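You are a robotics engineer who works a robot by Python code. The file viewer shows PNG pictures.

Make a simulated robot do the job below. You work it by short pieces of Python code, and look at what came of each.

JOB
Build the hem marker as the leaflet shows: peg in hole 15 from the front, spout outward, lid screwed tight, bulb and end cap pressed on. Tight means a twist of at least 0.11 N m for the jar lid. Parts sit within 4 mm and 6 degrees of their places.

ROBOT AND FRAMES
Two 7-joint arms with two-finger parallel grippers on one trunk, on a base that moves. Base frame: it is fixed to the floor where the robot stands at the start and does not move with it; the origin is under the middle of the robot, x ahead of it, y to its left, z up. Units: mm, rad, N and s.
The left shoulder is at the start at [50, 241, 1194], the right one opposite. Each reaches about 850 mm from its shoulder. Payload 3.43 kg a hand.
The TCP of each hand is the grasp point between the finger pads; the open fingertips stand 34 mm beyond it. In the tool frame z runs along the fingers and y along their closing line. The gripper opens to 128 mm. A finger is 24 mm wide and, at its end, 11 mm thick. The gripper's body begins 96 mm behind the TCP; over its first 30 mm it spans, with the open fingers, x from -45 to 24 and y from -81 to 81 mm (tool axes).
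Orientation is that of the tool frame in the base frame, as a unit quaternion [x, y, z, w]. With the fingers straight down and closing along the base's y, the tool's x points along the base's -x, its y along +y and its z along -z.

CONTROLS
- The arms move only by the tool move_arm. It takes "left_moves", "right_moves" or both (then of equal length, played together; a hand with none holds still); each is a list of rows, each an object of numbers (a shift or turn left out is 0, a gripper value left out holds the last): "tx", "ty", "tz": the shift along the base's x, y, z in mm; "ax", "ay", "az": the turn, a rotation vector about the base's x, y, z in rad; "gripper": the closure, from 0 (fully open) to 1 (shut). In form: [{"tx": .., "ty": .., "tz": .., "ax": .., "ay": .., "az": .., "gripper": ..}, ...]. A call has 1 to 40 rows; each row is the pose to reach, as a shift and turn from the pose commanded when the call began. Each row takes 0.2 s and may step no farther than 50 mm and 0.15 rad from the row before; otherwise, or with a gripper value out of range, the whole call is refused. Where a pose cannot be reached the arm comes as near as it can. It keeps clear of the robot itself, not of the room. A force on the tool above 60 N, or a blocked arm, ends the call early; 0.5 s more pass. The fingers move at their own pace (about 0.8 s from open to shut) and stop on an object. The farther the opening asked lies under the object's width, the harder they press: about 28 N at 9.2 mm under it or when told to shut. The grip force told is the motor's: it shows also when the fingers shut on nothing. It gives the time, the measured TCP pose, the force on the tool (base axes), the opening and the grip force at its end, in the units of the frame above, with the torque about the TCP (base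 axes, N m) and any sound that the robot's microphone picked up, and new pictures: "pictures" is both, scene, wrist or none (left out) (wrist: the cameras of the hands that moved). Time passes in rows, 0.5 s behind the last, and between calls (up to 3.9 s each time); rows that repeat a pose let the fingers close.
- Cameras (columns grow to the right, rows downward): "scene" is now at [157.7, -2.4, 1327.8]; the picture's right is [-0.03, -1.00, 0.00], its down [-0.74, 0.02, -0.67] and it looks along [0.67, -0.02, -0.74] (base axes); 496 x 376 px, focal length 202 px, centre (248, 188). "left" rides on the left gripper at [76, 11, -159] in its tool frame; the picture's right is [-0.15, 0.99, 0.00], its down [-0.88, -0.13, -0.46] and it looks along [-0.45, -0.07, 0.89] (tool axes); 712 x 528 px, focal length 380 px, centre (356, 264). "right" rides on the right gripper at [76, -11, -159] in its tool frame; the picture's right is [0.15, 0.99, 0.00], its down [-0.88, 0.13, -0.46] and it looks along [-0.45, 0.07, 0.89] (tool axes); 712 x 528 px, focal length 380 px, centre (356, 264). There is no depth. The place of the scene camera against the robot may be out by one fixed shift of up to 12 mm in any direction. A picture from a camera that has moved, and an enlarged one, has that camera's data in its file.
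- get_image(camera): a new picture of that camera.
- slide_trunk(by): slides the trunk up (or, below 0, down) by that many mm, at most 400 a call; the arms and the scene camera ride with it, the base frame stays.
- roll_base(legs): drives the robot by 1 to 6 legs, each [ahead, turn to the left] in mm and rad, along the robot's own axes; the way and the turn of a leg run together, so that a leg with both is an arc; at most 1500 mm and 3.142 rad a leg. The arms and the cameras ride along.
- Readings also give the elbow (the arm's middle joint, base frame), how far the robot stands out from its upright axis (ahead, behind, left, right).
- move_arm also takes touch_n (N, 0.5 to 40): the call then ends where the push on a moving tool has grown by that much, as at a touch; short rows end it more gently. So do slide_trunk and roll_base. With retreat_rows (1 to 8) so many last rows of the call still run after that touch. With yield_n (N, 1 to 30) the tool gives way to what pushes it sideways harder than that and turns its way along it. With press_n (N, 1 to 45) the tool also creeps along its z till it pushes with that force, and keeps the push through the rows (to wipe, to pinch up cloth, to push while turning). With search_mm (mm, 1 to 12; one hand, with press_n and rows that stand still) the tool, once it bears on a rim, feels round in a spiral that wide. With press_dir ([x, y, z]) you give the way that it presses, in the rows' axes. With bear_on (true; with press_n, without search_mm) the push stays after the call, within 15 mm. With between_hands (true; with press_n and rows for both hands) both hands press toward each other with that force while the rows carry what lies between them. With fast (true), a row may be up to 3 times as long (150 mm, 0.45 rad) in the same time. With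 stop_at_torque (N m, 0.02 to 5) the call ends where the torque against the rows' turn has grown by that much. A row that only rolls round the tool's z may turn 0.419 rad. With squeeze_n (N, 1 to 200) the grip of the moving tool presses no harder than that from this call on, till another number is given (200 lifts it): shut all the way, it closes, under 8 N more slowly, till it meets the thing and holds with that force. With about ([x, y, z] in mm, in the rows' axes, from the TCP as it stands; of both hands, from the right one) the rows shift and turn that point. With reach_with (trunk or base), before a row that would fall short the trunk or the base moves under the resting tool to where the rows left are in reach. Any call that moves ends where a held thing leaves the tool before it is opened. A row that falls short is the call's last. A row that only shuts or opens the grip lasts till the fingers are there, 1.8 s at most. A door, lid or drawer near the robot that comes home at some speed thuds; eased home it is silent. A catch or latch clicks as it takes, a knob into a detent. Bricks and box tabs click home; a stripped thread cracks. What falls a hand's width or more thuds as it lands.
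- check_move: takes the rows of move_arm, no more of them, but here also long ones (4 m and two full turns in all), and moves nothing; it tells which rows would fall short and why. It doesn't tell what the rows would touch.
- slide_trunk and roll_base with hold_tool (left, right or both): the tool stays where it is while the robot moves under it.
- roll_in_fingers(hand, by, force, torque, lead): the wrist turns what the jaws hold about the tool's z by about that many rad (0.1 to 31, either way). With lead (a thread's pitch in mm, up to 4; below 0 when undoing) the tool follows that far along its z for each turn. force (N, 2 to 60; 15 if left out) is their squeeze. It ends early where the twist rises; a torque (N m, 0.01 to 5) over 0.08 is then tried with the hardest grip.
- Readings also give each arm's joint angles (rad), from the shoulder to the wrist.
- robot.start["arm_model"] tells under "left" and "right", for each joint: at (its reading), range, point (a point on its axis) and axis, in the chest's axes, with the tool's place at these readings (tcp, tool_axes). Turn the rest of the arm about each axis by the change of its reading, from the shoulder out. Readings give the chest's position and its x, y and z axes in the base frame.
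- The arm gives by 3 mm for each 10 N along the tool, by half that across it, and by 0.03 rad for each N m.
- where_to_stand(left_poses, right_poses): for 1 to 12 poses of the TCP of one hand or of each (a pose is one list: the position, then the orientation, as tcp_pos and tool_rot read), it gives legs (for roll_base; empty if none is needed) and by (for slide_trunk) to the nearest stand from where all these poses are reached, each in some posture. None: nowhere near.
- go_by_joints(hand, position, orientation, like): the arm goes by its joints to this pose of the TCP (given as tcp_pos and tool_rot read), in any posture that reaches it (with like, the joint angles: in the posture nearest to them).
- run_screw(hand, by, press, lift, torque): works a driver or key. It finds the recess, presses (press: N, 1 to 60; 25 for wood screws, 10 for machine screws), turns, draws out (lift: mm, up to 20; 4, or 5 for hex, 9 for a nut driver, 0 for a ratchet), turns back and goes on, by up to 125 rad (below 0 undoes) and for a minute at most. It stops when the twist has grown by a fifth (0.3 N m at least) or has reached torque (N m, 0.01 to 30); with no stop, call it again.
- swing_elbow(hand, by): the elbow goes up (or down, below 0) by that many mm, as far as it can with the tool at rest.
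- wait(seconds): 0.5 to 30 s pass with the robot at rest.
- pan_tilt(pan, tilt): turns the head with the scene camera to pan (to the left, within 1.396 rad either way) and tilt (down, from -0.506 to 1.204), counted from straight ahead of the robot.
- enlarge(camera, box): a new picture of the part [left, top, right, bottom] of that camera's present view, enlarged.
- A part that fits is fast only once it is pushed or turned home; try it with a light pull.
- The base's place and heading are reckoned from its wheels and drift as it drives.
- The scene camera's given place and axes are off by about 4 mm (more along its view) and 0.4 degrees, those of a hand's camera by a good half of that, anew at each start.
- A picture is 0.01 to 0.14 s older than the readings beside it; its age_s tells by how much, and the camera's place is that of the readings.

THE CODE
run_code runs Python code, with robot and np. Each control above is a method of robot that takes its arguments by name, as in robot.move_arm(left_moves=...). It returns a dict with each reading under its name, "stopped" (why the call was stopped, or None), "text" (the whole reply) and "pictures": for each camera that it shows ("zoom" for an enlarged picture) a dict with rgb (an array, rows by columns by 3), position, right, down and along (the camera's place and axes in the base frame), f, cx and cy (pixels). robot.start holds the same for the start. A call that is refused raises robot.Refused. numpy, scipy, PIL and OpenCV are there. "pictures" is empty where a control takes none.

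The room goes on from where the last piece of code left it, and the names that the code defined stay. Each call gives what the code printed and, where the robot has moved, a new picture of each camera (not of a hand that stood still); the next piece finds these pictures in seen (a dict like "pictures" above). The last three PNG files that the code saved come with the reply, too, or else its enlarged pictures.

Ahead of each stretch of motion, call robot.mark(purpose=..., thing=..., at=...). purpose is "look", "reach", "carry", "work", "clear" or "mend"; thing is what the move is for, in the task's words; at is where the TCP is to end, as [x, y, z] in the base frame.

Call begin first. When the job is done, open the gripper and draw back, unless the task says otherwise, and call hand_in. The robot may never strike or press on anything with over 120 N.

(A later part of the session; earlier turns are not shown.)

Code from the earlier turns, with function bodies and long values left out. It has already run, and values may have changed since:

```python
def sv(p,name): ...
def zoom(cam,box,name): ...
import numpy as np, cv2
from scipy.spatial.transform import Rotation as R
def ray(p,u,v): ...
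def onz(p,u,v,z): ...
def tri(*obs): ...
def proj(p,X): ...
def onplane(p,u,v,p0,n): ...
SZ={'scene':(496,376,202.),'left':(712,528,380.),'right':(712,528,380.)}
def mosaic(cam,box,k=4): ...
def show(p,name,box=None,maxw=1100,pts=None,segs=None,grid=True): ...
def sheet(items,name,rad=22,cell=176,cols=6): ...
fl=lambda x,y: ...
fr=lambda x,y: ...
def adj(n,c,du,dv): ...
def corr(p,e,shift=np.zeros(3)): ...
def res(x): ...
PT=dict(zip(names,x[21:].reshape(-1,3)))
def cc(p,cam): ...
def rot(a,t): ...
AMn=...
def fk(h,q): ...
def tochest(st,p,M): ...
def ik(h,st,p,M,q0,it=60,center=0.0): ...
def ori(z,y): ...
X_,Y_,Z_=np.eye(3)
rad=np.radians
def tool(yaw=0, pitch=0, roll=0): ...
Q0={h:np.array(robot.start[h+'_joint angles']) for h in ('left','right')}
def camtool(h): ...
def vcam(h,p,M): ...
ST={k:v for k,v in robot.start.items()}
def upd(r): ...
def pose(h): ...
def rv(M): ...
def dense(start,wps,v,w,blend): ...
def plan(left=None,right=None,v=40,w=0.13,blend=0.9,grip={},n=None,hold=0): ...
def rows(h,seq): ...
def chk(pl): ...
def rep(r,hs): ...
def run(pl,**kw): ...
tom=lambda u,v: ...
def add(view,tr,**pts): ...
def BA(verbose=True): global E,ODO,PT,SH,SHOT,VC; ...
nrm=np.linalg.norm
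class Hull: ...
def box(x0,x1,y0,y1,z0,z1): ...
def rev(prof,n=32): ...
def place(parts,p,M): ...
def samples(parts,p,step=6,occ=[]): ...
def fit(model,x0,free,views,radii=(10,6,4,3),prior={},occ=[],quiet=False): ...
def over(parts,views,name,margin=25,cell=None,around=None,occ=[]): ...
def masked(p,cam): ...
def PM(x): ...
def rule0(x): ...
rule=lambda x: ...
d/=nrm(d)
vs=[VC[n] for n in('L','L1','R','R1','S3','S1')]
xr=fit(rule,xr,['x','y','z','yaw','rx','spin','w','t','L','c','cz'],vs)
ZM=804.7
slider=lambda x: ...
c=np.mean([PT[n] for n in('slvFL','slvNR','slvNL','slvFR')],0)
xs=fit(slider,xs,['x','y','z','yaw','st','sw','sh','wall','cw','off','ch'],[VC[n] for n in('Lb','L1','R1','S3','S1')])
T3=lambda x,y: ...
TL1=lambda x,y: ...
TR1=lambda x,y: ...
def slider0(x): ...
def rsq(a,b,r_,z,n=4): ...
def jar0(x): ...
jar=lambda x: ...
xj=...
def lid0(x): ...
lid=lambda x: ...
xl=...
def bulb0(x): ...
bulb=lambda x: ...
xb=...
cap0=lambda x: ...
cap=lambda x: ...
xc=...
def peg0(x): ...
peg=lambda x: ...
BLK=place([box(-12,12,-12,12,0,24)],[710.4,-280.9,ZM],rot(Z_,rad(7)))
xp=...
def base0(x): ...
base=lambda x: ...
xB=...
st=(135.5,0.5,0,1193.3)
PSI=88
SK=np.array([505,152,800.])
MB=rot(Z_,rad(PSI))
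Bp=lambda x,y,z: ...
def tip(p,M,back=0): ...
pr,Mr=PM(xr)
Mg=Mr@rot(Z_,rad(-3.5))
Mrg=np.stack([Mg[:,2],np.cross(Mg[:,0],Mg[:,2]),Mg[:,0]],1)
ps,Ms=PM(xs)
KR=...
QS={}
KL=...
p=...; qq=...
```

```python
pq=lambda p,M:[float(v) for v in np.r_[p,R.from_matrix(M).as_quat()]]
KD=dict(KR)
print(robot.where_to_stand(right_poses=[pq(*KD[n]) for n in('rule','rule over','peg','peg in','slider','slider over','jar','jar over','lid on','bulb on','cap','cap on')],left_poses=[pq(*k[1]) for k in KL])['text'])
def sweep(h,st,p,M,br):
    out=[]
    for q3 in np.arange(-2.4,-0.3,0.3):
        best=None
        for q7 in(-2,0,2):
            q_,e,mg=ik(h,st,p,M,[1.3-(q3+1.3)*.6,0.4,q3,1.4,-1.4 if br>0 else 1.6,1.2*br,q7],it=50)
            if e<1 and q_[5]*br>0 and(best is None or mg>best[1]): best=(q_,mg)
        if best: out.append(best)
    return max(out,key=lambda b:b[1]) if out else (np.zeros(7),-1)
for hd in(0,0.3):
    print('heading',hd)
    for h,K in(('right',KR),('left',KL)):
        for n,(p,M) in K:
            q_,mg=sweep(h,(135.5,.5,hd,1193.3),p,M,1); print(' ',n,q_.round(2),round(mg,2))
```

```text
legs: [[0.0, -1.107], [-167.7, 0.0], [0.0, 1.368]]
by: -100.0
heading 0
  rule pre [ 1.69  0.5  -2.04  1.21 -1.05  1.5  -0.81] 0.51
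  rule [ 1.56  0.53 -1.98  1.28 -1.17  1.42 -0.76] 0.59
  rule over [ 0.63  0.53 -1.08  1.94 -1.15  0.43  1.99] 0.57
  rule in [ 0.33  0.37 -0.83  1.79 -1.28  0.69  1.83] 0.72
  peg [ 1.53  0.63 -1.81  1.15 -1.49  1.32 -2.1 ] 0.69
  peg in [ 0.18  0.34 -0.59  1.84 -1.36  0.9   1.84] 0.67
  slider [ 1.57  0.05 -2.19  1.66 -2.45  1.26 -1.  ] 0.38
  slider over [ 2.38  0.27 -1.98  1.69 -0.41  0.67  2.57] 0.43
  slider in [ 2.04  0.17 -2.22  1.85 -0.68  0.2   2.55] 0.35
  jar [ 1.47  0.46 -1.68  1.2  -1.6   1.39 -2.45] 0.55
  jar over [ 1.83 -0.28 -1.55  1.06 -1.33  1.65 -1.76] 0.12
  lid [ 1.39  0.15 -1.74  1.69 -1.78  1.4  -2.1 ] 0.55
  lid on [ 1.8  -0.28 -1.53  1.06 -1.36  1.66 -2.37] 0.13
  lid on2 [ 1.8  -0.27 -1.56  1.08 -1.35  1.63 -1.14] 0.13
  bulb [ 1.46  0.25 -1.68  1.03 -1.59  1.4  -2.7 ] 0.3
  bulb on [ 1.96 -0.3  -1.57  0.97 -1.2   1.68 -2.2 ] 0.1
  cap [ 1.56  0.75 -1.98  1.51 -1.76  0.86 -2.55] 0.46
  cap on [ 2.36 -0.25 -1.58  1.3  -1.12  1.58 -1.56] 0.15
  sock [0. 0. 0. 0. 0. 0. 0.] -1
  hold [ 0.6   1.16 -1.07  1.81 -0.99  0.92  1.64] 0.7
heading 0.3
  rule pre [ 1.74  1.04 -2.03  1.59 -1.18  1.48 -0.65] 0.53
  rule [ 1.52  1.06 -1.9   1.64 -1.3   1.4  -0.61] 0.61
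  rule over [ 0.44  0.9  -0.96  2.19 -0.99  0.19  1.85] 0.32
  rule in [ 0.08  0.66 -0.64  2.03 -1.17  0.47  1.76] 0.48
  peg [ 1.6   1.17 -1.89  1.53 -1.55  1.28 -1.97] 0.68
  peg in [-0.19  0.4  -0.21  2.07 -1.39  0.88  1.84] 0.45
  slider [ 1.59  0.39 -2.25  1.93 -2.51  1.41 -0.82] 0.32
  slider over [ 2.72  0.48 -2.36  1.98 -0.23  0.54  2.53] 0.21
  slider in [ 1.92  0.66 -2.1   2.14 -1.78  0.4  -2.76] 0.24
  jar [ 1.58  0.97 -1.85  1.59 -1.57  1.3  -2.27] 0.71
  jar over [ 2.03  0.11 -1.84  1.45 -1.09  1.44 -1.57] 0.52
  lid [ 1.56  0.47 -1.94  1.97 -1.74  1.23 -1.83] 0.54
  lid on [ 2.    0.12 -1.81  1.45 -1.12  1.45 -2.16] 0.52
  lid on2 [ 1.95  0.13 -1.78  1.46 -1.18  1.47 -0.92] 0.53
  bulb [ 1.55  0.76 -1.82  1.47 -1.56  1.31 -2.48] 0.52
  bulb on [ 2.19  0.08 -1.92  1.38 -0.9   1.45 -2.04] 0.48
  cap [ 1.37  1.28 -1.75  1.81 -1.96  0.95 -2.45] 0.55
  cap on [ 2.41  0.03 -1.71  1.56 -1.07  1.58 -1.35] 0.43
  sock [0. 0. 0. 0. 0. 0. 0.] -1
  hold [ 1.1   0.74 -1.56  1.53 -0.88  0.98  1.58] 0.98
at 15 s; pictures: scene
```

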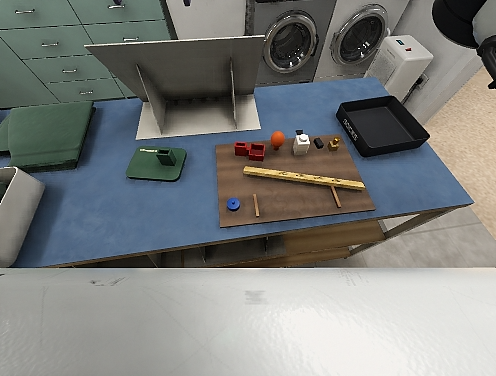

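```python
def keys(PSI,SK):
    MB=rot(Z_,rad(PSI)); Bp=lambda x,y,z:np.array(SK)+MB@np.array([x,y,z],float)
    KR=[('rule',tip(pr+Mr[:,2]*140,Mrg)),('rule over',tip(Bp(0,0,215),tool(PSI,90))),('rule in',tip(Bp(0,0,152),tool(PSI,90))),
    ('peg',tip([710,-281,836],tool(20))),('peg in',tip(Bp(-45,0,150),tool(PSI,90))),
    ('slider',tip(ps+Ms@[6,-27,11],tool(-7,45))),('slider over',tip(Bp(6,-27,375),tool(PSI,45))),
    ('jar',tip([701,-174,840],tool(3))),('jar in',tip(Bp(0,-49,195),tool(PSI-90))),('lid',tip([509,27,808],tool(0))),('bulb on',tip(Bp(0,-49,275),tool(0))),('cap on',tip(Bp(0,0,365),tool(PSI-90,20)))]
    KL=[('sock',tip(np.array([651,224.5,827]),tool(-5,45))),('hold',tip(Bp(-3,0,27),tool(PSI-180,45)))]
    return KR,KL
KR,KL=keys(78,[505,175,800]); c0=np.array([135.5,.5,0])
for hd in(0.1,0.2,0.3,0.4):
    Rz=rot(Z_,-hd); tf=lambda p,M:pq(Rz@(p-c0)+c0,Rz@M)
    print(hd,robot.where_to_stand(right_poses=[tf(*k[1]) for k in KR],left_poses=[tf(*k[1]) for k in KL])['text'].replace('\n',' '))
for h,K,br in(('right',KR,-1),('left',KL,1)):
    for n,(p,M) in K:
        q_,mg=sweep(h,(135.5,.5,0.3,1193.3),p,M,br); QS[n]=q_; print(' ',n,q_.round(2),round(mg,2))
```

```text
0.1 legs: [[0.0, -0.785], [-106.1, 0.0], [0.0, 1.047]] by: -100.0
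0.2 legs: [] by: 0.0
0.3 legs: [] by: 0.0
0.4 legs: [] by: 0.0
  rule [ 1.59  1.05 -2.    1.64  1.88 -1.36  2.52] 0.48
  rule over [ 1.43  0.78 -2.16  2.28 -1.12 -0.72  2.26] 0.24
  rule in [ 0.29  0.75 -1.04  2.11 -0.95 -0.04  1.56] 0.4
  peg [ 1.61  1.17 -1.9   1.53  1.6  -1.28  0.3 ] 0.67
  peg in [ 1.25  0.87 -2.22  2.18 -1.48 -0.75  2.42] 0.33
  slider [ 1.33  0.53 -1.93  1.93  0.46 -1.56  2.08] 0.45
  slider over [ 2.41  0.59 -1.91  2.02  2.03 -0.69  0.32] 0.49
  jar [ 1.61  0.96 -1.89  1.59  1.59 -1.28  0.87] 0.67
  jar in [ 1.85  0.09 -1.7   1.42  1.86 -1.51  1.81] 0.49
  lid [ 1.54  0.48 -1.93  1.97  1.39 -1.24  1.83] 0.54
  bulb on [ 2.11  0.05 -1.82  1.32  2.14 -1.52  1.49] 0.45
  cap on [ 2.4  -0.1  -1.73  1.39  2.09 -1.65  1.91] 0.3
  sock [ 1.32  0.62 -1.85  1.89 -2.74  0.92 -1.76] 0.12
  hold [ 1.24  0.68 -1.64  1.47 -0.97  1.14  1.58] 0.87
at 15 s; pictures: scene
```

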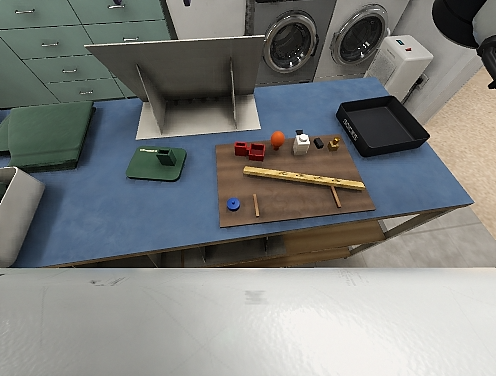

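```python
robot.mark(purpose='reach',thing='hem marker base',at=[725,355,1170])
r=upd(robot.roll_base(legs=[[0,0.28]])); print(r['text'])
CMD={h:pose(h) for h in ('left','right')}
```

```text
t: 16.0
left_tcp_pos: [725.4, 355.7, 1171.0]
left_tool_rot: [0.984, 0.12, 0.129, -0.019]
left_ft_force: [0.8, 0.5, -0.5]
left_moment: [0.07, 0.02, -0.01]
left_opening: 127.8
left_grip_force: 0.0
left_joint angles: [1.946, 0.201, -1.634, 0.616, -1.471, 1.639, 0.382]
left_elbow: [379.7, 366.0, 1306.5]
right_tcp_pos: [587.7, -395.4, 1087.1]
right_tool_rot: [-0.138, 0.99, 0.0, 0.0]
right_ft_force: [0.2, -0.7, -0.6]
right_moment: [0.05, 0.0, -0.02]
right_opening: 128.1
right_grip_force: 0.0
right_joint angles: [1.784, -0.164, 1.351, 1.834, 1.297, 1.754, 1.424]
right_elbow: [528.9, -105.9, 1261.4]
trunk travel left (down, up): [-365.0, 37.0]
robot x, y, heading: [135.7, 1.5, 0.274]
stands out: [716.0, 280.0, 344.0, 585.0]
chest position: [135.3, -0.7, 1192.7]
chest axes: [[0.9617, 0.2742, 0.0], [-0.2742, 0.9617, 0.0006], [0.0001, -0.0006, 1.0]]
head pan, tilt: [-0.002, 1.052]
stops so far: 1
at 16 s; pictures: scene, right, left
```

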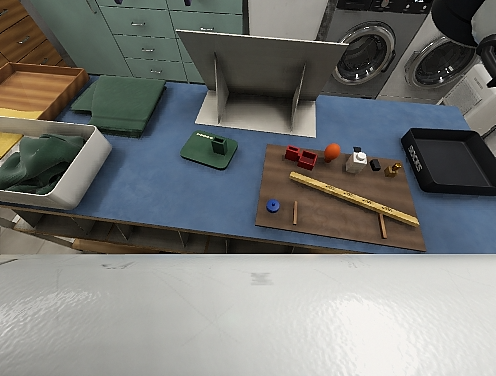

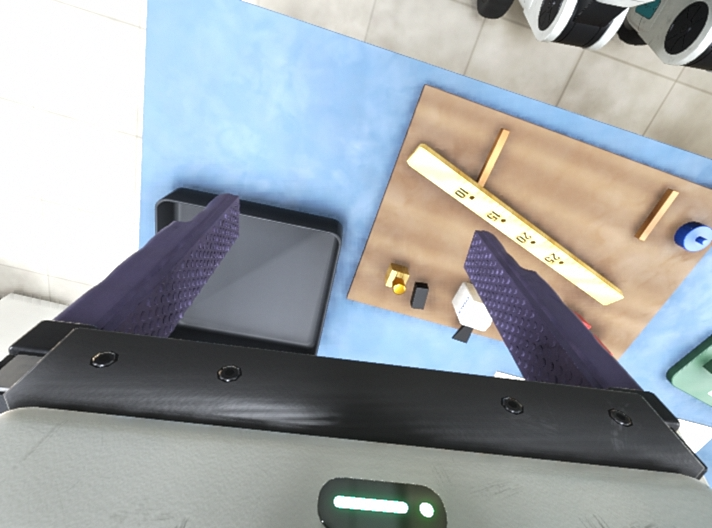

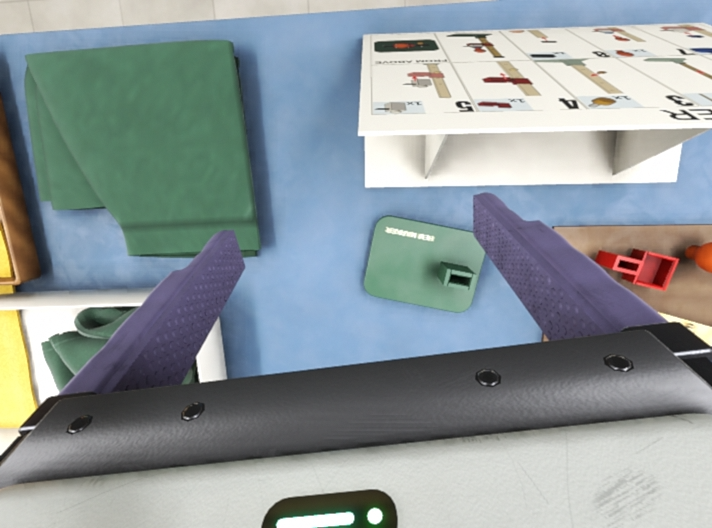

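```python
def look(cam,P,half=0,pad=4,kmax=6):
    W,H,_=SZ[cam]; full=cc(robot.get_image(camera=cam)['pictures'][cam],cam)
    P=np.array(P,float).reshape(-1,3); P=(P[:,None]+box(-1,1,-1,1,-1,1)[None]*half).reshape(-1,3); uv=proj(full,P)
    lo=np.maximum(uv.min(0)-pad,0); hi=np.minimum(uv.max(0)+pad,[W,H]); k=min(kmax,W/(hi-lo)[0],H/(hi-lo)[1]); w=int(np.ceil(W/k)); h=min(H,int(round(w*H/W))); c=(lo+hi)/2
    l=int(np.clip(c[0]-w/2,0,W-w)); t=int(np.clip(c[1]-h/2,0,H-h))
    raw=robot.enlarge(camera=cam,box=[l,t,l+w,t+h])['pictures']['zoom']; p=cc(raw,cam); p['raw']=raw; p['cam']=cam
    if cam!='scene': p=masked(p,cam); p['tcp']=pose(cam); p['cmd']=CMD[cam]
    return p
cat=np.concatenate
vb=[look(c,cat(base(xB))) for c in('left','scene')]; vr=[look(c,cat(rule(xr))) for c in('right','scene')]; vsl=[look(c,cat(slider(xs))) for c in('left','scene')]
for v in vb: fit(base,xB,['x','y','yaw'],[v])
for v in vr: fit(rule,xr,['x','y','yaw'],[v])
for v in vsl: fit(slider,xs,['x','y','yaw'],[v])
vj=look('right',cat(jar(xj)+peg(xp))); fit(cap,xc,['x','y','yaw'],[vj]); fit(peg,xp,['x','y'],[vj],occ=BLK)
over(jar(xj)+cap(xc)+peg(xp),[vj],'z1.png',occ=BLK)
g=KL[0][1]; pre=tip([651,224.5,827],g[1],70)
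chk(plan(left=[([650,275,1040],tool(0,28,-90)),pre,g,KL[1][1]],v=60,w=.2))
```

```text
{'x': 648.5, 'y': 225.02, 'yaw': 174.95} n 507 med 0.56
{'x': 649.27, 'y': 222.64, 'yaw': 174.83} n 291 med 0.5
{'x': 562.83, 'y': -334.27, 'yaw': -0.11} n 425 med 0.02
{'x': 563.43, 'y': -337.51, 'yaw': -0.14} n 252 med 0.23
{'x': 688.04, 'y': 10.02, 'yaw': -7.36} n 460 med 0.46
{'x': 689.47, 'y': 7.11, 'yaw': -7.32} n 196 med 0.25
{'x': 724.48, 'y': -237.55, 'yaw': 106.4} n 117 med 0.5
{'x': 708.71, 'y': -280.14} n 69 med 0.42
left hand would fall short: row 17, 18, 19, 20 (row 17: joint 5, 7 at its end (1 is at the shoulder); short by 3.0 mm and 0.454 rad; another posture of the arm reaches the last pose; with reach_with the robot looks for a place from which the rows are in reach)
at 16 s; pictures: scene, z1.png
```

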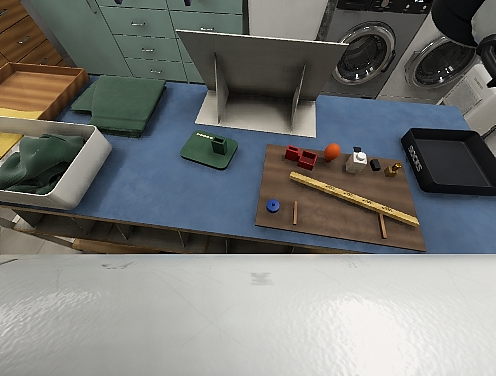

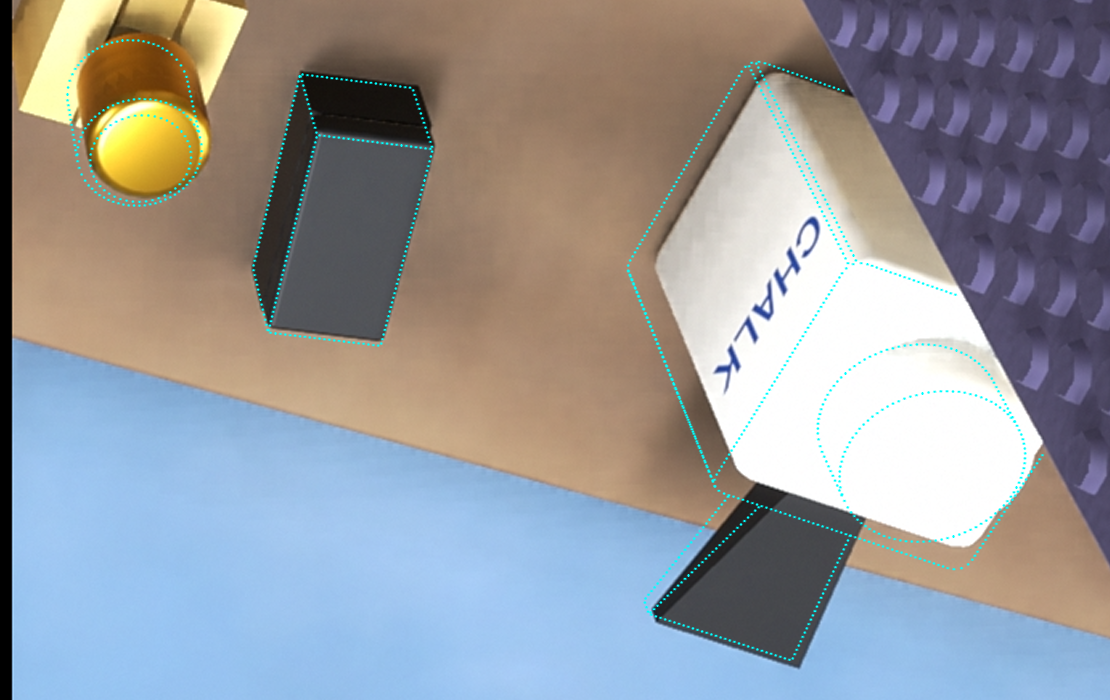

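```python
def stand():
    c=ST['chest position']; a=ST['chest axes'][0]; return (c[0],c[1],np.arctan2(a[1],a[0]),c[2])
def fkw(h,q):
    s=stand(); Rz=rot(Z_,s[2]); o=np.array([s[0],s[1],s[3]]); x,T,ps,_=fk(h,q); return Rz@x+o,Rz@T,ps@Rz.T+o
def jpath(h,q1,q0=None):
    q0=np.array(ST[h+'_joint angles']) if q0 is None else q0; A=fkw(h,q0)[0]; B=fkw(h,q1)[0]
    for a_ in np.linspace(0,1,7):
        x,T,ps=fkw(h,q0*(1-a_)+q1*a_); t=np.clip((x-A)@(B-A)/nrm(B-A)**2,0,1); print('   ',x.round(),T[:,2].round(2),'elbow',ps[3].round(),'dev',round(nrm(x-A-t*(B-A))))
st=stand()
for pit,seed in((45,[1.5,.6,-1.9,1.9,-2.6,.9,-1.7]),(55,[1.1,.8,-1.5,2.0,.2,-1.0,1.0])):
    M=tool(-5,pit); G=tip([651,224.5,827],M); p=G[0]+[-45,4,50]
    q_,e,mg=ik('left',st,p,M,seed); q2_,e2,mg2=ik('left',st,*G,q_); print(pit,p,q_.round(2),e,q2_.round(2),e2); jpath('left',q_)
p,M=tip(pr+Mr[:,2]*140,Mrg,120)
for seed in([1.6,1,-2,1.6,1.88,-1.36,2.5],[1.6,1,-2,1.6,-1.26,1.36,-.6]):
    q_,e,mg=ik('right',st,p,M,seed); print(p,q_.round(2),e); jpath('right',q_)
```

```text
45 [582.05  230.595 901.042] [ 1.5   0.75 -1.95  2.16 -2.7   1.01 -1.67] 0.0679693452309755 [ 1.4   0.63 -1.96  1.91 -2.75  0.9  -1.66] 0.09221060312661584
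    [ 724.  355. 1171.] [ 0.25  0.07 -0.97] elbow [ 381.  364. 1304.] dev 0
    [ 730.  384. 1116.] [ 0.28  0.26 -0.92] elbow [ 377.  392. 1280.] dev 54
    [ 730.  396. 1064.] [ 0.36  0.39 -0.85] elbow [ 367.  418. 1256.] dev 91
    [ 721.  385. 1014.] [ 0.47  0.41 -0.78] elbow [ 354.  442. 1231.] dev 107
    [696. 352. 965.] [ 0.58  0.34 -0.74] elbow [ 337.  464. 1208.] dev 100
    [650. 298. 925.] [ 0.67  0.17 -0.72] elbow [ 316.  483. 1187.] dev 65
    [582. 231. 901.] [ 0.7  -0.06 -0.71] elbow [ 292.  500. 1168.] dev 0
55 [578.255 230.927 896.502] [ 0.92  0.84 -1.47  2.2   0.1  -1.07  1.26] 0.0004312787020838815 [ 0.89  0.71 -1.49  1.94  0.04 -0.93  1.27] 0.04999364671388922
    [ 724.  355. 1171.] [ 0.25  0.07 -0.97] elbow [ 381.  364. 1304.] dev 0
    [ 768.  247. 1101.] [ 0.42 -0.35 -0.84] elbow [ 381.  398. 1253.] dev 111
    [ 768.  157. 1081.] [ 0.51 -0.67 -0.54] elbow [ 369.  427. 1203.] dev 181
    [ 753.  123. 1082.] [ 0.64 -0.74 -0.22] elbow [ 346.  452. 1155.] dev 203
    [ 732.  143. 1058.] [ 0.82 -0.57 -0.08] elbow [ 313.  473. 1114.] dev 172
    [683. 189. 989.] [ 0.92 -0.31 -0.23] elbow [ 273.  490. 1082.] dev 100
    [578. 231. 897.] [ 0.82 -0.07 -0.57] elbow [ 229.  503. 1061.] dev 0
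[ 641.784 -205.969  959.874] [ 1.79  0.98 -1.93  1.49  1.99 -1.64  2.47] 0.002333837570907763
    [ 588. -396. 1087.] [ 0. -0. -1.] elbow [ 530. -106. 1262.] dev 0
    [ 539. -596. 1353.] [ 0.1  -0.88 -0.47] elbow [ 544. -159. 1272.] dev 336
    [ 419. -494. 1679.] [-0.22 -0.81  0.54] elbow [ 549. -209. 1276.] dev 623
    [ 432. -146. 1784.] [-0.25  0.18  0.95] elbow [ 547. -257. 1273.] dev 757
    [ 608.  110. 1564.] [0.14 0.94 0.32] elbow [ 539. -306. 1262.] dev 678
    [ 731.   51. 1196.] [ 0.24  0.72 -0.65] elbow [ 523. -356. 1246.] dev 360
    [ 642. -206.  960.] [-0.35  0.06 -0.93] elbow [ 495. -407. 1226.] dev 0
[ 641.784 -205.969  959.874] [ 1.79  0.98 -1.93  1.49 -1.15  1.64 -0.67] 0.002345941088568024
    [ 588. -396. 1087.] [ 0. -0. -1.] elbow [ 530. -106. 1262.] dev 0
    [ 442. -485. 1261.] [-0.31 -0.41 -0.86] elbow [ 544. -159. 1272.] dev 244
    [ 300. -397. 1417.] [-0.73 -0.4  -0.56] elbow [ 549. -209. 1276.] dev 438
    [ 274. -185. 1470.] [-0.92  0.02 -0.38] elbow [ 547. -257. 1272.] dev 538
    [ 395.   -9. 1376.] [-0.77  0.43 -0.47] elbow [ 540. -306. 1262.] dev 508
    [ 566.  -11. 1171.] [-0.46  0.46 -0.76] elbow [ 523. -356. 1246.] dev 298
    [ 642. -206.  960.] [-0.35  0.06 -0.93] elbow [ 495. -407. 1226.] dev 0
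at 16 s; pictures: none, as the robot has not moved
```

```python
def chkw(h,wps):
    seq=[];cur=CMD[h]
    for p,M in wps: seq.append((np.array(p,float),M,None))
    return robot.check_move(**{h+'_moves':rows(h,seq)})['text'].split('; with reach_with')[0]
for pit in(35,40,45):
  for mid in([650,275,1040],[680,225,1000]):
    for mp in(10,28):
        M=tool(-5,pit); G=tip([651,224.5,827],M); Hd=tip([505,175,827],tool(-102,pit))
        print(pit,mid,mp,chkw('left',[(mid,tool(0,mp,-90)),(G[0]+[-15,2,50],M),G,Hd]))
```

```text
35 [650, 275, 1040] 10 left hand would fall short: row 2, 3, 4 (row 2: joint 5, 7 at its end (1 is at the shoulder); short by 9.0 mm and 0.262 rad; another posture of the arm reaches the last pose
35 [650, 275, 1040] 28 left hand would fall short: row 2, 3, 4 (row 2: joint 5, 7 at its end (1 is at the shoulder); short by 9.0 mm and 0.262 rad; another posture of the arm reaches the last pose
35 [680, 225, 1000] 10 left hand would fall short: row 2, 3, 4 (row 2: joint 5, 7 at its end (1 is at the shoulder); short by 7.0 mm and 0.262 rad; another posture of the arm reaches the last pose
35 [680, 225, 1000] 28 left hand would fall short: row 2, 3, 4 (row 2: joint 5, 7 at its end (1 is at the shoulder); short by 7.0 mm and 0.279 rad; another posture of the arm reaches the last pose
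40 [650, 275, 1040] 10 left hand would fall short: row 2, 3, 4 (row 2: joint 5, 7 at its end (1 is at the shoulder); short by 9.0 mm and 0.262 rad; another posture of the arm reaches the last pose
40 [650, 275, 1040] 28 left hand would fall short: row 2, 3, 4 (row 2: joint 5, 7 at its end (1 is at the shoulder); short by 9.0 mm and 0.262 rad; another posture of the arm reaches the last pose
40 [680, 225, 1000] 10 left hand would fall short: row 2, 3, 4 (row 2: joint 5, 7 at its end (1 is at the shoulder); short by 7.0 mm and 0.262 rad; another posture of the arm reaches the last pose
40 [680, 225, 1000] 28 left hand would fall short: row 2, 3, 4 (row 2: joint 5, 7 at its end (1 is at the shoulder); short by 7.0 mm and 0.279 rad; another posture of the arm reaches the last pose
45 [650, 275, 1040] 10 left hand would fall short: row 2, 3, 4 (row 2: joint 5, 7 at its end (1 is at the shoulder); short by 8.0 mm and 0.244 rad; another posture of the arm reaches the last pose
45 [650, 275, 1040] 28 left hand would fall short: row 2, 3, 4 (row 2: joint 5, 7 at its end (1 is at the shoulder); short by 9.0 mm and 0.262 rad; another posture of the arm reaches the last pose
45 [680, 225, 1000] 10 left hand would fall short: row 2, 3, 4 (row 2: joint 5, 7 at its end (1 is at the shoulder); short by 7.0 mm and 0.262 rad; another posture of the arm reaches the last pose
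45 [680, 225, 1000] 28 left hand would fall short: row 2, 3, 4 (row 2: joint 5, 7 at its end (1 is at the shoulder); short by 7.0 mm and 0.262 rad; another posture of the arm reaches the last pose
at 16 s; pictures: scene
```

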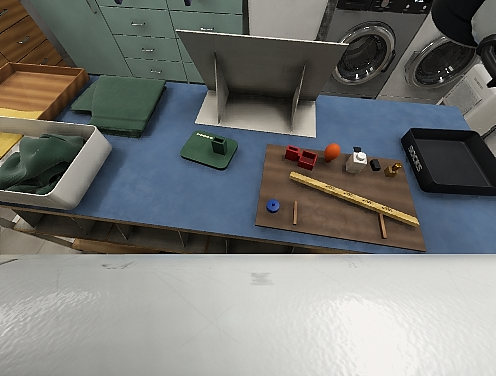

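```python
def sim(h,q0,wps,center=0,start=None,pr_=True):
    st=stand(); q=np.array(q0,float); cur=start or fkw(h,q)[:2]; lo,hi=AMn[h]['rg'].T
    for k,(p,M) in enumerate(wps):
        T,f=dense(cur,[(p,M)],25,.08,0); worst=0; mm=9
        for t in np.linspace(0,T,int(T)+2)[1:]:
            if center: q=q+center*((lo+hi)/2-q)
            q,e,mg=ik(h,st,*f(t),q,it=20); worst=max(worst,e); mm=min(mm,mg)
        cur=(np.array(p,float),M)
        if pr_: print('  ',k,q.round(2),'err',round(worst,1),'margin',round(mm,2),'elbow',fkw(h,q)[2][3].round())
    return q
M=tool(-5,45); G=tip([651,224.5,827],M); Hd=tip([505,175,827],tool(-102,45))
sim('left',ST['left_joint angles'],[([650,275,1040],tool(0,28,-90)),(G[0]+[-15,2,50],M),G,Hd])
print(chkw('left',[([650,275,1040],tool(0,28,-90)),([630,250,960],tool(0,35,-45))]))
for k in range(1,9):
    T,f=dense((np.array([650,275,1040.]),tool(0,28,-90)),[(G[0]+[-15,2,50],M)],25,.08,0); print(k,chkw('left',[([650,275,1040],tool(0,28,-90)),f(T*k/8)])[:110])
```

```text
0 [ 1.82  0.63 -1.72  1.73 -1.74  1.21 -0.7 ] err 0.3 margin 0.39 elbow [ 316.  476. 1254.]
   1 [ 1.71  0.61 -2.18  2.05 -2.66  0.88 -1.49] err 0.3 margin 0.2 elbow [ 326.  474. 1219.]
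   2 [ 1.58  0.55 -2.18  1.91 -2.77  0.83 -1.45] err 0.0 margin 0.09 elbow [ 340.  461. 1183.]
   3 [ 1.87  0.36 -2.55  1.51 -2.84 -0.88 -2.29] err 128.7 margin 0.02 elbow [ 365.  418. 1265.]
every row is in reach
1 every row is in reach
2 every row is in reach
3 every row is in reach
4 every row is in reach
5 every row is in reach
6 every row is in reach
7 left hand would fall short: row 2 (row 2: joint 5, 7 at its end (1 is at the shoulder); short by 12.0 mm and 0
8 left hand would fall short: row 2 (row 2: joint 5, 7 at its end (1 is at the shoulder); short by 9.0 mm and 0.
at 16 s; pictures: scene
```

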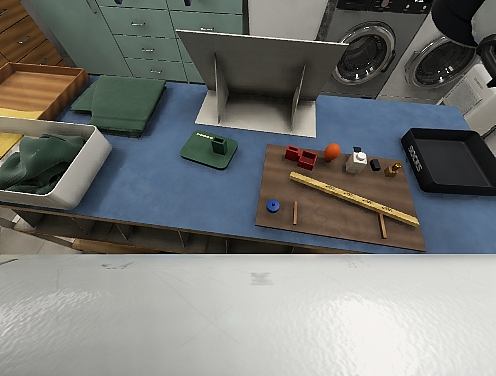

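```python
def rows(h,seq):
    p0,M0=CMD[h]; o=[]; prev=np.zeros(3)
    for p,M,g in seq:
        w=rv(M@M0.T); a=nrm(w)
        if a>1e-6: w=min([w/a*(a+2*np.pi*k) for k in(-1,0,1)],key=lambda c:nrm(c-prev))
        prev=w; d=dict(zip(('tx','ty','tz','ax','ay','az'),map(float,np.r_[p-p0,w])))
        if g is not None: d['gripper']=float(np.clip(1-g/128,0,1))
        o.append(d)
    return o
for pit in(42,45,48,52):
    M=tool(-5,pit); G=tip([651,224.5,827],M); Hd=tip([505,175,827],tool(-102,pit))
    print(pit,chkw('left',[([650,275,1040],tool(0,28,-90)),(G[0]+[-30,2,50],M),G,tip([600,208,831],tool(-50,pit)),Hd]))
```

```text
42 left hand would fall short: row 5 (row 5: joint 3, 5 at its end (1 is at the shoulder); short by 70.0 mm and 1.501 rad; another posture of the arm reaches the last pose
45 left hand would fall short: row 5 (row 5: joint 3, 5 at its end (1 is at the shoulder); short by 54.0 mm and 1.1 rad; another posture of the arm reaches the last pose
48 left hand would fall short: row 5 (row 5: joint 3, 5 at its end (1 is at the shoulder); short by 39.0 mm and 0.838 rad; another posture of the arm reaches the last pose
52 left hand would fall short: row 2, 3, 4, 5 (row 2: joint 5 at its end (1 is at the shoulder); short by 12.0 mm and 0.122 rad; another posture of the arm reaches the last pose
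at 16 s; pictures: scene
```

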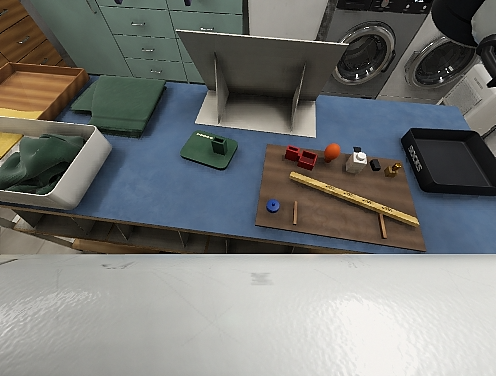

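```python
pit=45; M=tool(-5,pit); G=tip([651,224.5,827],M); Hd=tip([505,175,827],tool(-102,pit))
for mid in([([650,275,1040],tool(0,28,-90))],[([680,300,1060],tool(0,0,-90)),([650,250,930],tool(0,10,-30))],[([680,280,1100],tool(0,45,-90))],[([680,200,1060],tool(-30,20,-90))],[([660,380,1040],tool(40,20,-90))]):
    print('mid',mid[0][0]); 
    for cm in(tip([600,208,831],tool(-50,pit)),tip([610,165,831],tool(-50,pit))):
        w=mid+[(G[0]+[-30,2,50],M),G]; q_=sim('left',ST['left_joint angles'],w,pr_=False); q2_=sim('left',q_,[cm,Hd],pr_=False)
        print('  ',q_.round(2),q2_.round(2),chkw('left',w+[cm,Hd])[:90])
```

```text
mid [650, 275, 1040]
   [ 1.58  0.54 -2.19  1.91 -2.78  0.83 -1.44] [ 1.87  0.36 -2.55  1.51 -2.84 -0.88 -2.29] left hand would fall short: row 5 (row 5: joint 3, 5 at its end (1 is at the shoulder); sh
   [ 1.58  0.54 -2.19  1.91 -2.78  0.83 -1.44] [ 1.87  0.36 -2.55  1.51 -2.84 -0.88 -2.29] left hand would fall short: row 5 (row 5: joint 3, 5 at its end (1 is at the shoulder); sh
mid [680, 300, 1060]
   [ 1.38  0.63 -1.93  1.91 -2.75  0.91 -1.69] [ 1.87  0.36 -2.55  1.51 -2.84 -0.88 -2.29] left hand would fall short: row 6 (row 6: joint 3, 5 at its end (1 is at the shoulder); sh
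   [ 1.38  0.63 -1.93  1.91 -2.75  0.91 -1.69] [ 1.87  0.36 -2.55  1.51 -2.84 -0.88 -2.29] left hand would fall short: row 6 (row 6: joint 3, 5 at its end (1 is at the shoulder); sh
mid [680, 280, 1100]
   [ 1.65  0.5  -2.27  1.91 -2.79  0.8  -1.35] [ 1.87  0.36 -2.55  1.51 -2.84 -0.88 -2.29] left hand would fall short: row 5 (row 5: joint 3, 5 at its end (1 is at the shoulder); sh
   [ 1.65  0.5  -2.27  1.91 -2.79  0.8  -1.35] [ 1.87  0.36 -2.55  1.51 -2.84 -0.88 -2.29] left hand would fall short: row 5 (row 5: joint 3, 5 at its end (1 is at the shoulder); sh
mid [680, 200, 1060]
   [ 1.45  0.61 -2.01  1.91 -2.76  0.88 -1.61] [ 1.87  0.36 -2.55  1.51 -2.84 -0.88 -2.29] left hand would fall short: row 5 (row 5: joint 3, 5 at its end (1 is at the shoulder); sh
   [ 1.45  0.61 -2.01  1.91 -2.76  0.88 -1.61] [ 1.87  0.36 -2.55  1.51 -2.84 -0.88 -2.29] left hand would fall short: row 5 (row 5: joint 3, 5 at its end (1 is at the shoulder); sh
mid [660, 380, 1040]
   [ 1.66  0.49 -2.29  1.91 -2.79  0.8  -1.32] [ 1.87  0.36 -2.55  1.51 -2.84 -0.88 -2.29] left hand would fall short: row 5 (row 5: joint 3, 5 at its end (1 is at the shoulder); sh
   [ 1.66  0.49 -2.29  1.91 -2.79  0.8  -1.32] [ 1.87  0.36 -2.55  1.51 -2.84 -0.88 -2.29] left hand would fall short: row 5 (row 5: joint 3, 5 at its end (1 is at the shoulder); sh
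at 16 s; pictures: scene
```

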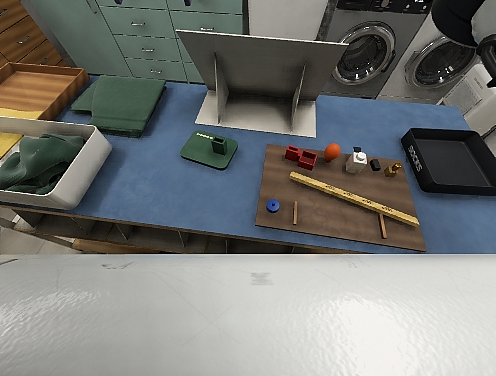

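```python
from scipy.interpolate import PchipInterpolator
pit=60; M=tool(-5,pit); GL=tip([653.4,224.5,828],M); preL=(GL[0]+rot(Z_,rad(-5))@[-52,0,34],M)
q0=np.array(ST['left_joint angles']); q1,e,mg=ik('left',stand(),*preL,[0.92,0.84,-1.47,2.2,0.1,-1.07,1.26]); print(q1,e)
J=PchipInterpolator([0,.4,1],[q0,[1.5,0.72,-1.55,1.65,-1.1,0.75,0.6],q1])
wp=[fkw('left',J(t))[:2] for t in np.linspace(0,1,11)[1:-1]]+[preL]
for p,M_ in wp: print(p.round(),M_[:,2].round(2),M_[:,1].round(2))
for psi in(78,):
    w=wp+[GL,tip([600,208,832],tool(-50,pit)),tip([505,175,828],tool(psi-180,pit))]
    sim('left',q0,w); print(chkw('left',w))
```

```text
[ 0.814  0.854 -1.482  2.177 -0.132 -1.001  1.355] 0.029636318395412274
[ 725.  323. 1106.] [ 0.3  -0.1  -0.95] [ 0.1  -0.99  0.14]
[ 702.  274. 1058.] [ 0.33 -0.31 -0.89] [-0.   -0.94  0.33]
[ 667.  217. 1031.] [ 0.35 -0.53 -0.77] [-0.03 -0.83  0.55]
[ 638.  161. 1025.] [ 0.36 -0.71 -0.61] [ 0.01 -0.65  0.76]
[ 618.  117. 1034.] [ 0.41 -0.82 -0.4 ] [ 0.13 -0.38  0.91]
[ 606.   96. 1048.] [ 0.5  -0.84 -0.2 ] [ 0.3  -0.05  0.95]
[ 605.   99. 1051.] [ 0.64 -0.76 -0.07] [0.46 0.31 0.84]
[ 610.  127. 1027.] [ 0.8  -0.59 -0.07] [0.52 0.64 0.57]
[606. 174. 968.] [ 0.91 -0.35 -0.23] [0.4  0.88 0.24]
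[572. 232. 879.] [ 0.86 -0.08 -0.5 ] [0.09 1.   0.  ]
   0 [ 1.82  0.37 -1.58  0.94 -1.43  1.45  0.42] err 0.1 margin 0.43 elbow [ 367.  414. 1266.]
   1 [ 1.68  0.53 -1.51  1.23 -1.37  1.26  0.48] err 0.0 margin 0.62 elbow [ 345.  454. 1225.]
   2 [ 1.53  0.64 -1.45  1.47 -1.29  1.05  0.55] err 0.0 margin 0.79 elbow [ 320.  480. 1186.]
   3 [ 1.39  0.71 -1.39  1.65 -1.21  0.83  0.65] err 0.0 margin 0.86 elbow [ 301.  492. 1151.]
   4 [ 1.25  0.74 -1.35  1.78 -1.14  0.59  0.78] err 0.0 margin 0.73 elbow [ 285.  496. 1120.]
   5 [ 1.14  0.78 -1.36  1.91 -1.1   0.3   0.99] err 0.0 margin 0.61 elbow [ 268.  500. 1100.]
   6 [ 1.22  0.82 -1.58  2.02 -1.02 -0.1   1.27] err 0.0 margin 0.5 elbow [ 263.  508. 1115.]
   7 [ 1.24  0.83 -1.73  2.1  -0.7  -0.44  1.33] err 0.0 margin 0.41 elbow [ 261.  510. 1118.]
   8 [ 1.16  0.84 -1.75  2.16 -0.42 -0.73  1.42] err 0.0 margin 0.36 elbow [ 251.  510. 1102.]
   9 [ 1.05  0.85 -1.75  2.18 -0.15 -1.02  1.54] err 0.0 margin 0.33 elbow [ 239.  508. 1081.]
   10 [ 1.04  0.71 -1.74  1.93 -0.15 -0.91  1.57] err 0.0 margin 0.42 elbow [ 269.  484. 1065.]
   11 [ 1.29  0.92 -1.95  1.73 -0.21  0.19  1.36] err 0.0 margin 0.58 elbow [ 237.  524. 1130.]
   12 [ 1.35  0.64 -2.    1.25 -0.38  1.16  1.11] err 0.0 margin 0.57 elbow [ 313.  477. 1128.]
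every row is in reach
at 16 s; pictures: scene
```

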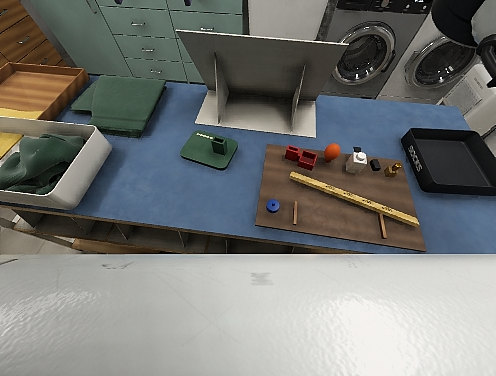

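```python
def seqR(PSI,SK):
    MB=rot(Z_,rad(PSI)); Bp=lambda x,y,z:np.array(SK)+MB@np.array([x,y,z],float); up=lambda P,d:(P[0]+[0,0,d],P[1])
    g=tip(pr+Mr[:,2]*140,Mrg); pg=tip([710,-281,836],tool(20)); sg=tip(ps+Ms@[6,-27,11],tool(-7,45)); jg=tip([701,-174,840],tool(3)); lg=tip([509,27,808],tool(0)); bg=tip([711,-101,835],tool(10)); cg=tip([727,-237,811],tool(16,20))
    return [g,up(g,60),tip(Bp(-30,0,225),tool(PSI,90)),tip(Bp(0,0,152),tool(PSI,90)),tip(Bp(-50,-10,152),tool(PSI,90)),up(pg,50),pg,up(pg,50),tip(Bp(-50,0,150),tool(PSI,90)),tip(Bp(-10,0,150),tool(PSI,90)),tip(Bp(-60,-10,150),tool(PSI,90)),sg,tip(Bp(6,-27,375),tool(PSI,45)),tip(Bp(6,-27,164),tool(PSI,45)),jg,tip(Bp(0,-49,195),tool(PSI-90)),lg,tip(Bp(0,-49,215),tool(PSI-60)),bg,tip(Bp(0,-49,275),tool(0)),cg,tip(Bp(0,0,365),tool(PSI-90,20))]
for PSI,SK in((70,[505,185,800]),(80,[505,170,800]),(90,[505,152,800])):
    print(PSI); sim('right',[1.79,0.98,-1.93,1.49,-1.15,1.64,-0.67],seqR(PSI,SK))
```

```text
70
   0 [ 1.6   1.01 -2.01  1.61 -1.25  1.36 -0.62] err 0.0 margin 0.42 elbow [ 493. -412. 1189.]
   1 [ 1.72  1.05 -1.97  1.67 -1.21  1.49 -0.58] err 0.0 margin 0.52 elbow [ 484. -422. 1210.]
   2 [-0.14  0.39 -0.55  2.4   0.67 -0.51 -0.34] err 0.1 margin 0.11 elbow [ 257. -330.  903.]
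   3 [-0.07  0.42 -0.71  2.14  0.75 -0.25 -0.46] err 0.0 margin 0.17 elbow [ 275. -332.  905.]
   4 [-0.13  0.64 -0.69  2.23  0.83 -0.12 -0.45] err 0.0 margin 0.28 elbow [ 280. -392.  937.]
   5 [ 0.74  0.91 -0.44  1.54  1.06 -1.93  0.18] err 0.0 margin 0.07 elbow [ 456. -410. 1061.]
   6 [ 0.65  0.9  -0.46  1.51  1.02 -1.81  0.16] err 0.0 margin 0.12 elbow [ 445. -410. 1045.]
   7 [ 0.74  0.91 -0.44  1.54  1.06 -1.93  0.18] err 0.0 margin 0.08 elbow [ 456. -410. 1061.]
   8 [-0.16  0.62 -0.7   2.24  0.77 -0.13 -0.42] err 0.0 margin 0.06 elbow [ 272. -389.  934.]
   9 [-0.08  0.47 -0.72  2.16  0.73 -0.22 -0.43] err 0.0 margin 0.31 elbow [ 277. -345.  910.]
   10 [-0.14  0.69 -0.7   2.25  0.81 -0.08 -0.41] err 0.0 margin 0.27 elbow [ 282. -405.  946.]
   11 [ 0.01 -0.38 -0.21  1.91 -0.75 -1.26  0.45] err 0.3 margin 0.02 elbow [238. -98. 907.]
   12 [ 1.23  0.02 -0.55  2.03  1.01 -1.99  0.46] err 100.2 margin 0.02 elbow [ 535. -132. 1105.]
   13 [ 0.67  0.27 -0.82  2.2   0.66 -1.55  0.29] err 0.0 margin 0.05 elbow [ 460. -231.  965.]
   14 [ 0.7   0.62 -0.44  1.56  0.82 -1.97  0.61] err 0.0 margin 0.04 elbow [ 469. -335. 1006.]
   15 [ 1.4  -0.03 -1.11  1.38  1.29 -1.99  1.94] err 1.9 margin 0.02 elbow [ 537. -109. 1149.]
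   16 [ 1.    0.47 -1.32  1.95  1.09 -1.72  1.65] err 0.0 margin 0.03 elbow [ 516. -272. 1042.]
   17 [ 1.47 -0.03 -1.13  1.36  1.36 -1.98  1.42] err 0.0 margin 0.03 elbow [ 539. -109. 1170.]
   18 [ 1.13  0.7  -1.17  1.44  1.22 -1.63  0.77] err 0.0 margin 0.04 elbow [ 521. -333. 1093.]
   19 [ 1.65 -0.03 -1.16  1.28  1.52 -1.99  1.59] err 0.3 margin 0.02 elbow [ 538. -107. 1224.]
   20 [ 1.    1.24 -1.29  1.8   1.13 -1.07  0.63] err 0.0 margin 0.03 elbow [ 428. -466. 1133.]
   21 [ 2.08 -0.21 -1.37  1.25  1.71 -1.99  2.08] err 0.3 margin 0.02 elbow [ 476.  -68. 1342.]
80
   0 [ 1.6   1.01 -2.01  1.61 -1.25  1.36 -0.62] err 0.0 margin 0.42 elbow [ 493. -412. 1189.]
   1 [ 1.72  1.05 -1.97  1.67 -1.21  1.49 -0.58] err 0.0 margin 0.52 elbow [ 484. -422. 1210.]
   2 [ 0.27  0.85 -0.85  2.32  0.94 -0.17 -0.17] err 0.2 margin 0.19 elbow [ 379. -415.  989.]
   3 [ 0.38  0.77 -1.11  2.09  0.93  0.04 -0.26] err 0.0 margin 0.25 elbow [ 397. -389.  978.]
   4 [ 0.48  0.99 -1.27  2.14  0.92  0.22 -0.17] err 0.0 margin 0.37 elbow [ 406. -432. 1030.]
   5 [ 0.86  1.02 -0.67  1.54  1.2  -1.81  0.24] err 0.3 margin 0.18 elbow [ 456. -428. 1092.]
   6 [ 0.77  1.   -0.69  1.51  1.16 -1.7   0.22] err 0.0 margin 0.24 elbow [ 449. -427. 1077.]
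   7 [ 0.86  1.02 -0.67  1.54  1.2  -1.81  0.24] err 0.0 margin 0.2 elbow [ 456. -428. 1092.]
   8 [ 0.45  0.98 -1.26  2.16  0.97  0.21 -0.25] err 0.2 margin 0.17 elbow [ 401. -432. 1025.]
   9 [ 0.4   0.82 -1.16  2.1   1.02  0.08 -0.33] err 0.0 margin 0.38 elbow [ 400. -399.  989.]
   10 [ 0.53  1.03 -1.34  2.15  0.96  0.27 -0.2 ] err 0.0 margin 0.36 elbow [ 409. -439. 1042.]
   11 [ 0.01 -0.38 -0.21  1.91 -0.75 -1.26  0.45] err 0.3 margin 0.02 elbow [238. -98. 907.]
   12 [ 1.18  0.03 -0.45  1.99  1.11 -1.99  0.26] err 80.1 margin 0.02 elbow [ 532. -138. 1092.]
   13 [ 0.6   0.25 -0.65  2.16  0.81 -1.58 -0.01] err 0.0 margin 0.05 elbow [ 444. -231.  951.]
   14 [ 0.68  0.59 -0.4   1.56  0.78 -1.99  0.59] err 0.6 margin 0.02 elbow [ 468. -330. 1001.]
   15 [ 1.4  -0.01 -1.11  1.4   1.3  -1.99  1.76] err 2.4 margin 0.02 elbow [ 539. -115. 1148.]
   16 [ 0.99  0.47 -1.31  1.95  1.08 -1.73  1.65] err 0.0 margin 0.03 elbow [ 515. -271. 1040.]
   17 [ 1.47 -0.   -1.13  1.38  1.37 -1.98  1.25] err 0.0 margin 0.03 elbow [ 542. -116. 1169.]
   18 [ 1.12  0.69 -1.16  1.44  1.22 -1.64  0.77] err 0.0 margin 0.04 elbow [ 520. -333. 1092.]
   19 [ 1.65 -0.01 -1.16  1.3   1.53 -1.99  1.6 ] err 0.3 margin 0.02 elbow [ 540. -114. 1224.]
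   20 [ 1.    1.24 -1.29  1.8   1.13 -1.07  0.63] err 0.0 margin 0.03 elbow [ 428. -466. 1133.]
   21 [ 2.03 -0.12 -1.31  1.4   1.67 -1.99  1.98] err 0.3 margin 0.02 elbow [ 495.  -91. 1334.]
90
   0 [ 1.6   1.01 -2.01  1.61 -1.25  1.36 -0.62] err 0.0 margin 0.42 elbow [ 493. -412. 1189.]
   1 [ 1.72  1.05 -1.97  1.67 -1.21  1.49 -0.58] err 0.0 margin 0.52 elbow [ 484. -422. 1210.]
   2 [ 1.04  1.07 -1.61  2.19  0.67  0.27  0.38] err 0.1 margin 0.32 elbow [ 459. -433. 1109.]
   3 [ 0.87  0.9  -1.6   1.99  0.65  0.33  0.25] err 0.0 margin 0.36 elbow [ 466. -397. 1058.]
   4 [ 0.95  1.04 -1.7   2.01  0.58  0.47  0.34] err 0.0 margin 0.51 elbow [ 454. -428. 1090.]
   5 [ 2.21  0.95 -2.55  1.56 -1.18  1.08  2.98] err 143.0 margin 0.02 elbow [ 472. -411. 1293.]
   6 [ 2.09  0.92 -2.55  1.53 -1.2   0.96  2.98] err 146.2 margin 0.02 elbow [ 487. -401. 1275.]
   7 [ 2.21  0.95 -2.55  1.56 -1.18  1.08  2.98] err 145.2 margin 0.02 elbow [ 472. -411. 1293.]
   8 [ 0.4   0.99 -1.06  2.03 -0.21  0.4   0.99] err 143.4 margin 0.02 elbow [ 395. -437. 1027.]
   9 [ 0.49  0.88 -1.14  2.   -0.26  0.31  1.04] err 0.0 margin 0.5 elbow [ 414. -408. 1010.]
   10 [ 0.4   1.01 -1.04  2.01 -0.2   0.44  1.  ] err 0.0 margin 0.51 elbow [ 395. -441. 1032.]
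   11 [ 0.32  0.24 -0.73  1.91 -0.31 -1.64  1.07] err 0.0 margin 0.24 elbow [ 372. -247.  908.]
   12 [ 1.17  0.05 -0.38  1.93  1.24 -1.99  0.07] err 0.3 margin 0.02 elbow [ 533. -148. 1088.]
   13 [ 0.58  0.24 -0.53  2.09  0.97 -1.63 -0.26] err 0.0 margin 0.05 elbow [ 440. -230.  948.]
   14 [ 0.68  0.59 -0.4   1.56  0.78 -1.99  0.59] err 0.6 margin 0.02 elbow [ 468. -330. 1001.]
   15 [ 1.4   0.02 -1.11  1.44  1.32 -1.99  1.6 ] err 2.4 margin 0.02 elbow [ 542. -125. 1148.]
   16 [ 0.98  0.47 -1.3   1.95  1.07 -1.74  1.65] err 0.0 margin 0.03 elbow [ 514. -271. 1038.]
   17 [ 1.47  0.03 -1.13  1.42  1.39 -1.98  1.09] err 0.0 margin 0.03 elbow [ 545. -125. 1169.]
   18 [ 1.12  0.69 -1.15  1.44  1.22 -1.64  0.77] err 0.0 margin 0.04 elbow [ 520. -333. 1091.]
   19 [ 1.65  0.02 -1.16  1.34  1.55 -1.99  1.61] err 0.3 margin 0.02 elbow [ 543. -123. 1224.]
   20 [ 1.01  1.24 -1.3   1.8   1.13 -1.06  0.63] err 0.0 margin 0.03 elbow [ 428. -466. 1134.]
   21 [ 1.99 -0.03 -1.25  1.55  1.65 -1.99  1.87] err 0.3 margin 0.02 elbow [ 512. -116. 1324.]
at 16 s; pictures: none, as the robot has not moved
```

```python
robot.mark(purpose='reach',thing='hem marker base',at=GL[0].round().tolist())
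pl=plan(left=wp,v=44,w=.135,grip={'left':66}); print(len(pl['left'])); chk(pl)
r=run(pl)
v1=look('left',cat(base(xB)[:1]),8); v2=look('left',cat(base(xB)))
xB1=fit(base,xB,['x','y','z','yaw'],[v1,v2],radii=(20,10,6,4)); over(base(xB1),[v1,v2],'z1.png',cell=420)
```

```text
29
every row is in reach
t 22.1 stopped: None chest [135.1, 0.0, 1192.2]
  left [571.4 230.3 878.5] err [-0.9 -1.3 -0.5] [-0.2 -0.   0.1] F [-0.1, 0.1, 1.1] M [-0.03, 0.0, -0.02] open 66.3 grip 0.0 q [1.044, 0.845, -1.745, 2.176, -0.162, -1.023, 1.548]
  > left joints allow a turn about the tool's z of: [5.236, -3.142]
{'x': 649.9, 'y': 223.85, 'z': 801.59, 'yaw': 175.71} n 855 med 0.56
at 22 s; pictures: scene, left, z1.png
```

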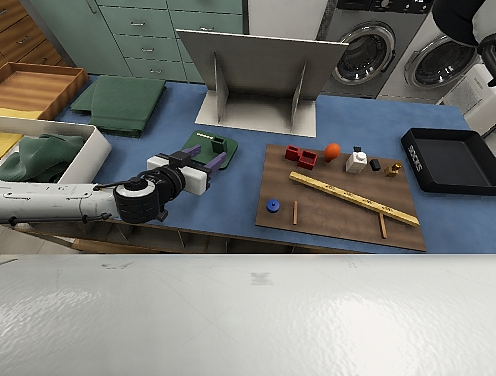

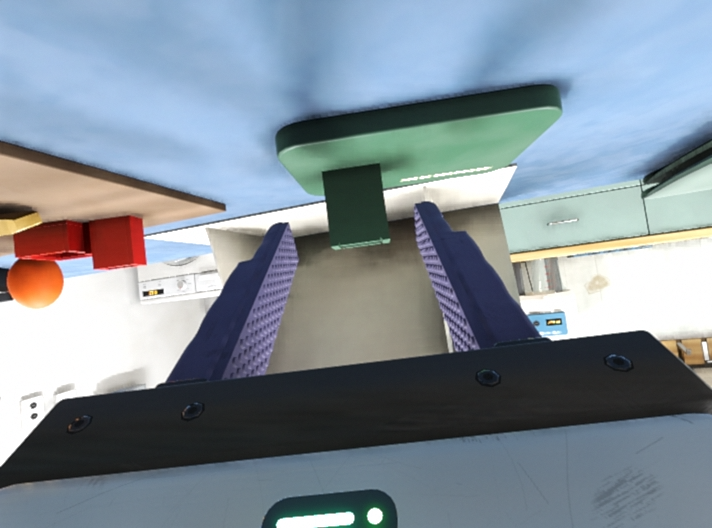

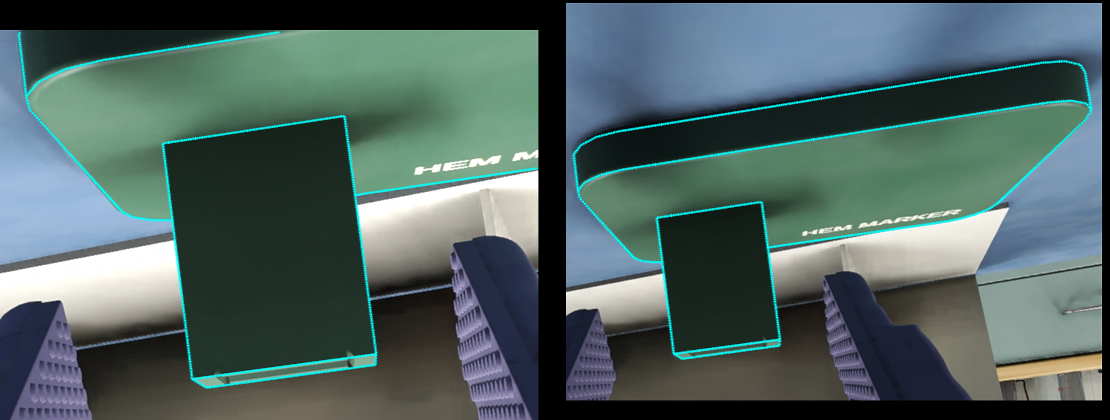

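```python
def grip(h,g,**kw):
    return run({h:[(CMD[h][0],CMD[h][1],g)]},**kw)
GL=tip([654.5,224.6,829.5],tool(-4.7,60))
pl=plan(left=[GL],v=25); pl['left'].append(GL+(0,))
r=run(pl)
v1=look('left',cat(base(xB))); xB2=fit(base,xB1,['x','y','z','yaw'],[v1],radii=(10,6,4)); over(base(xB2),[v1],'z1.png',cell=420)
```

```text
t 24.4 stopped: None chest [135.2, -0.1, 1192.2]
  left [623.1 225.8 845.8] err [-2.1 -1.2 -0.7] [-0.2 -0.2 -0. ] F [0.1, -0.2, 0.1] M [0.01, 0.0, -0.01] open 38.3 grip 27.7 q [1.016, 0.712, -1.71, 1.93, -0.157, -0.916, 1.557]
  > left joints allow a turn about the tool's z of: [5.236, -3.142]
{'x': 646.83, 'y': 223.59, 'z': 802.4, 'yaw': 174.75} n 415 med 1.12
at 24 s; pictures: scene, left, z1.png
```

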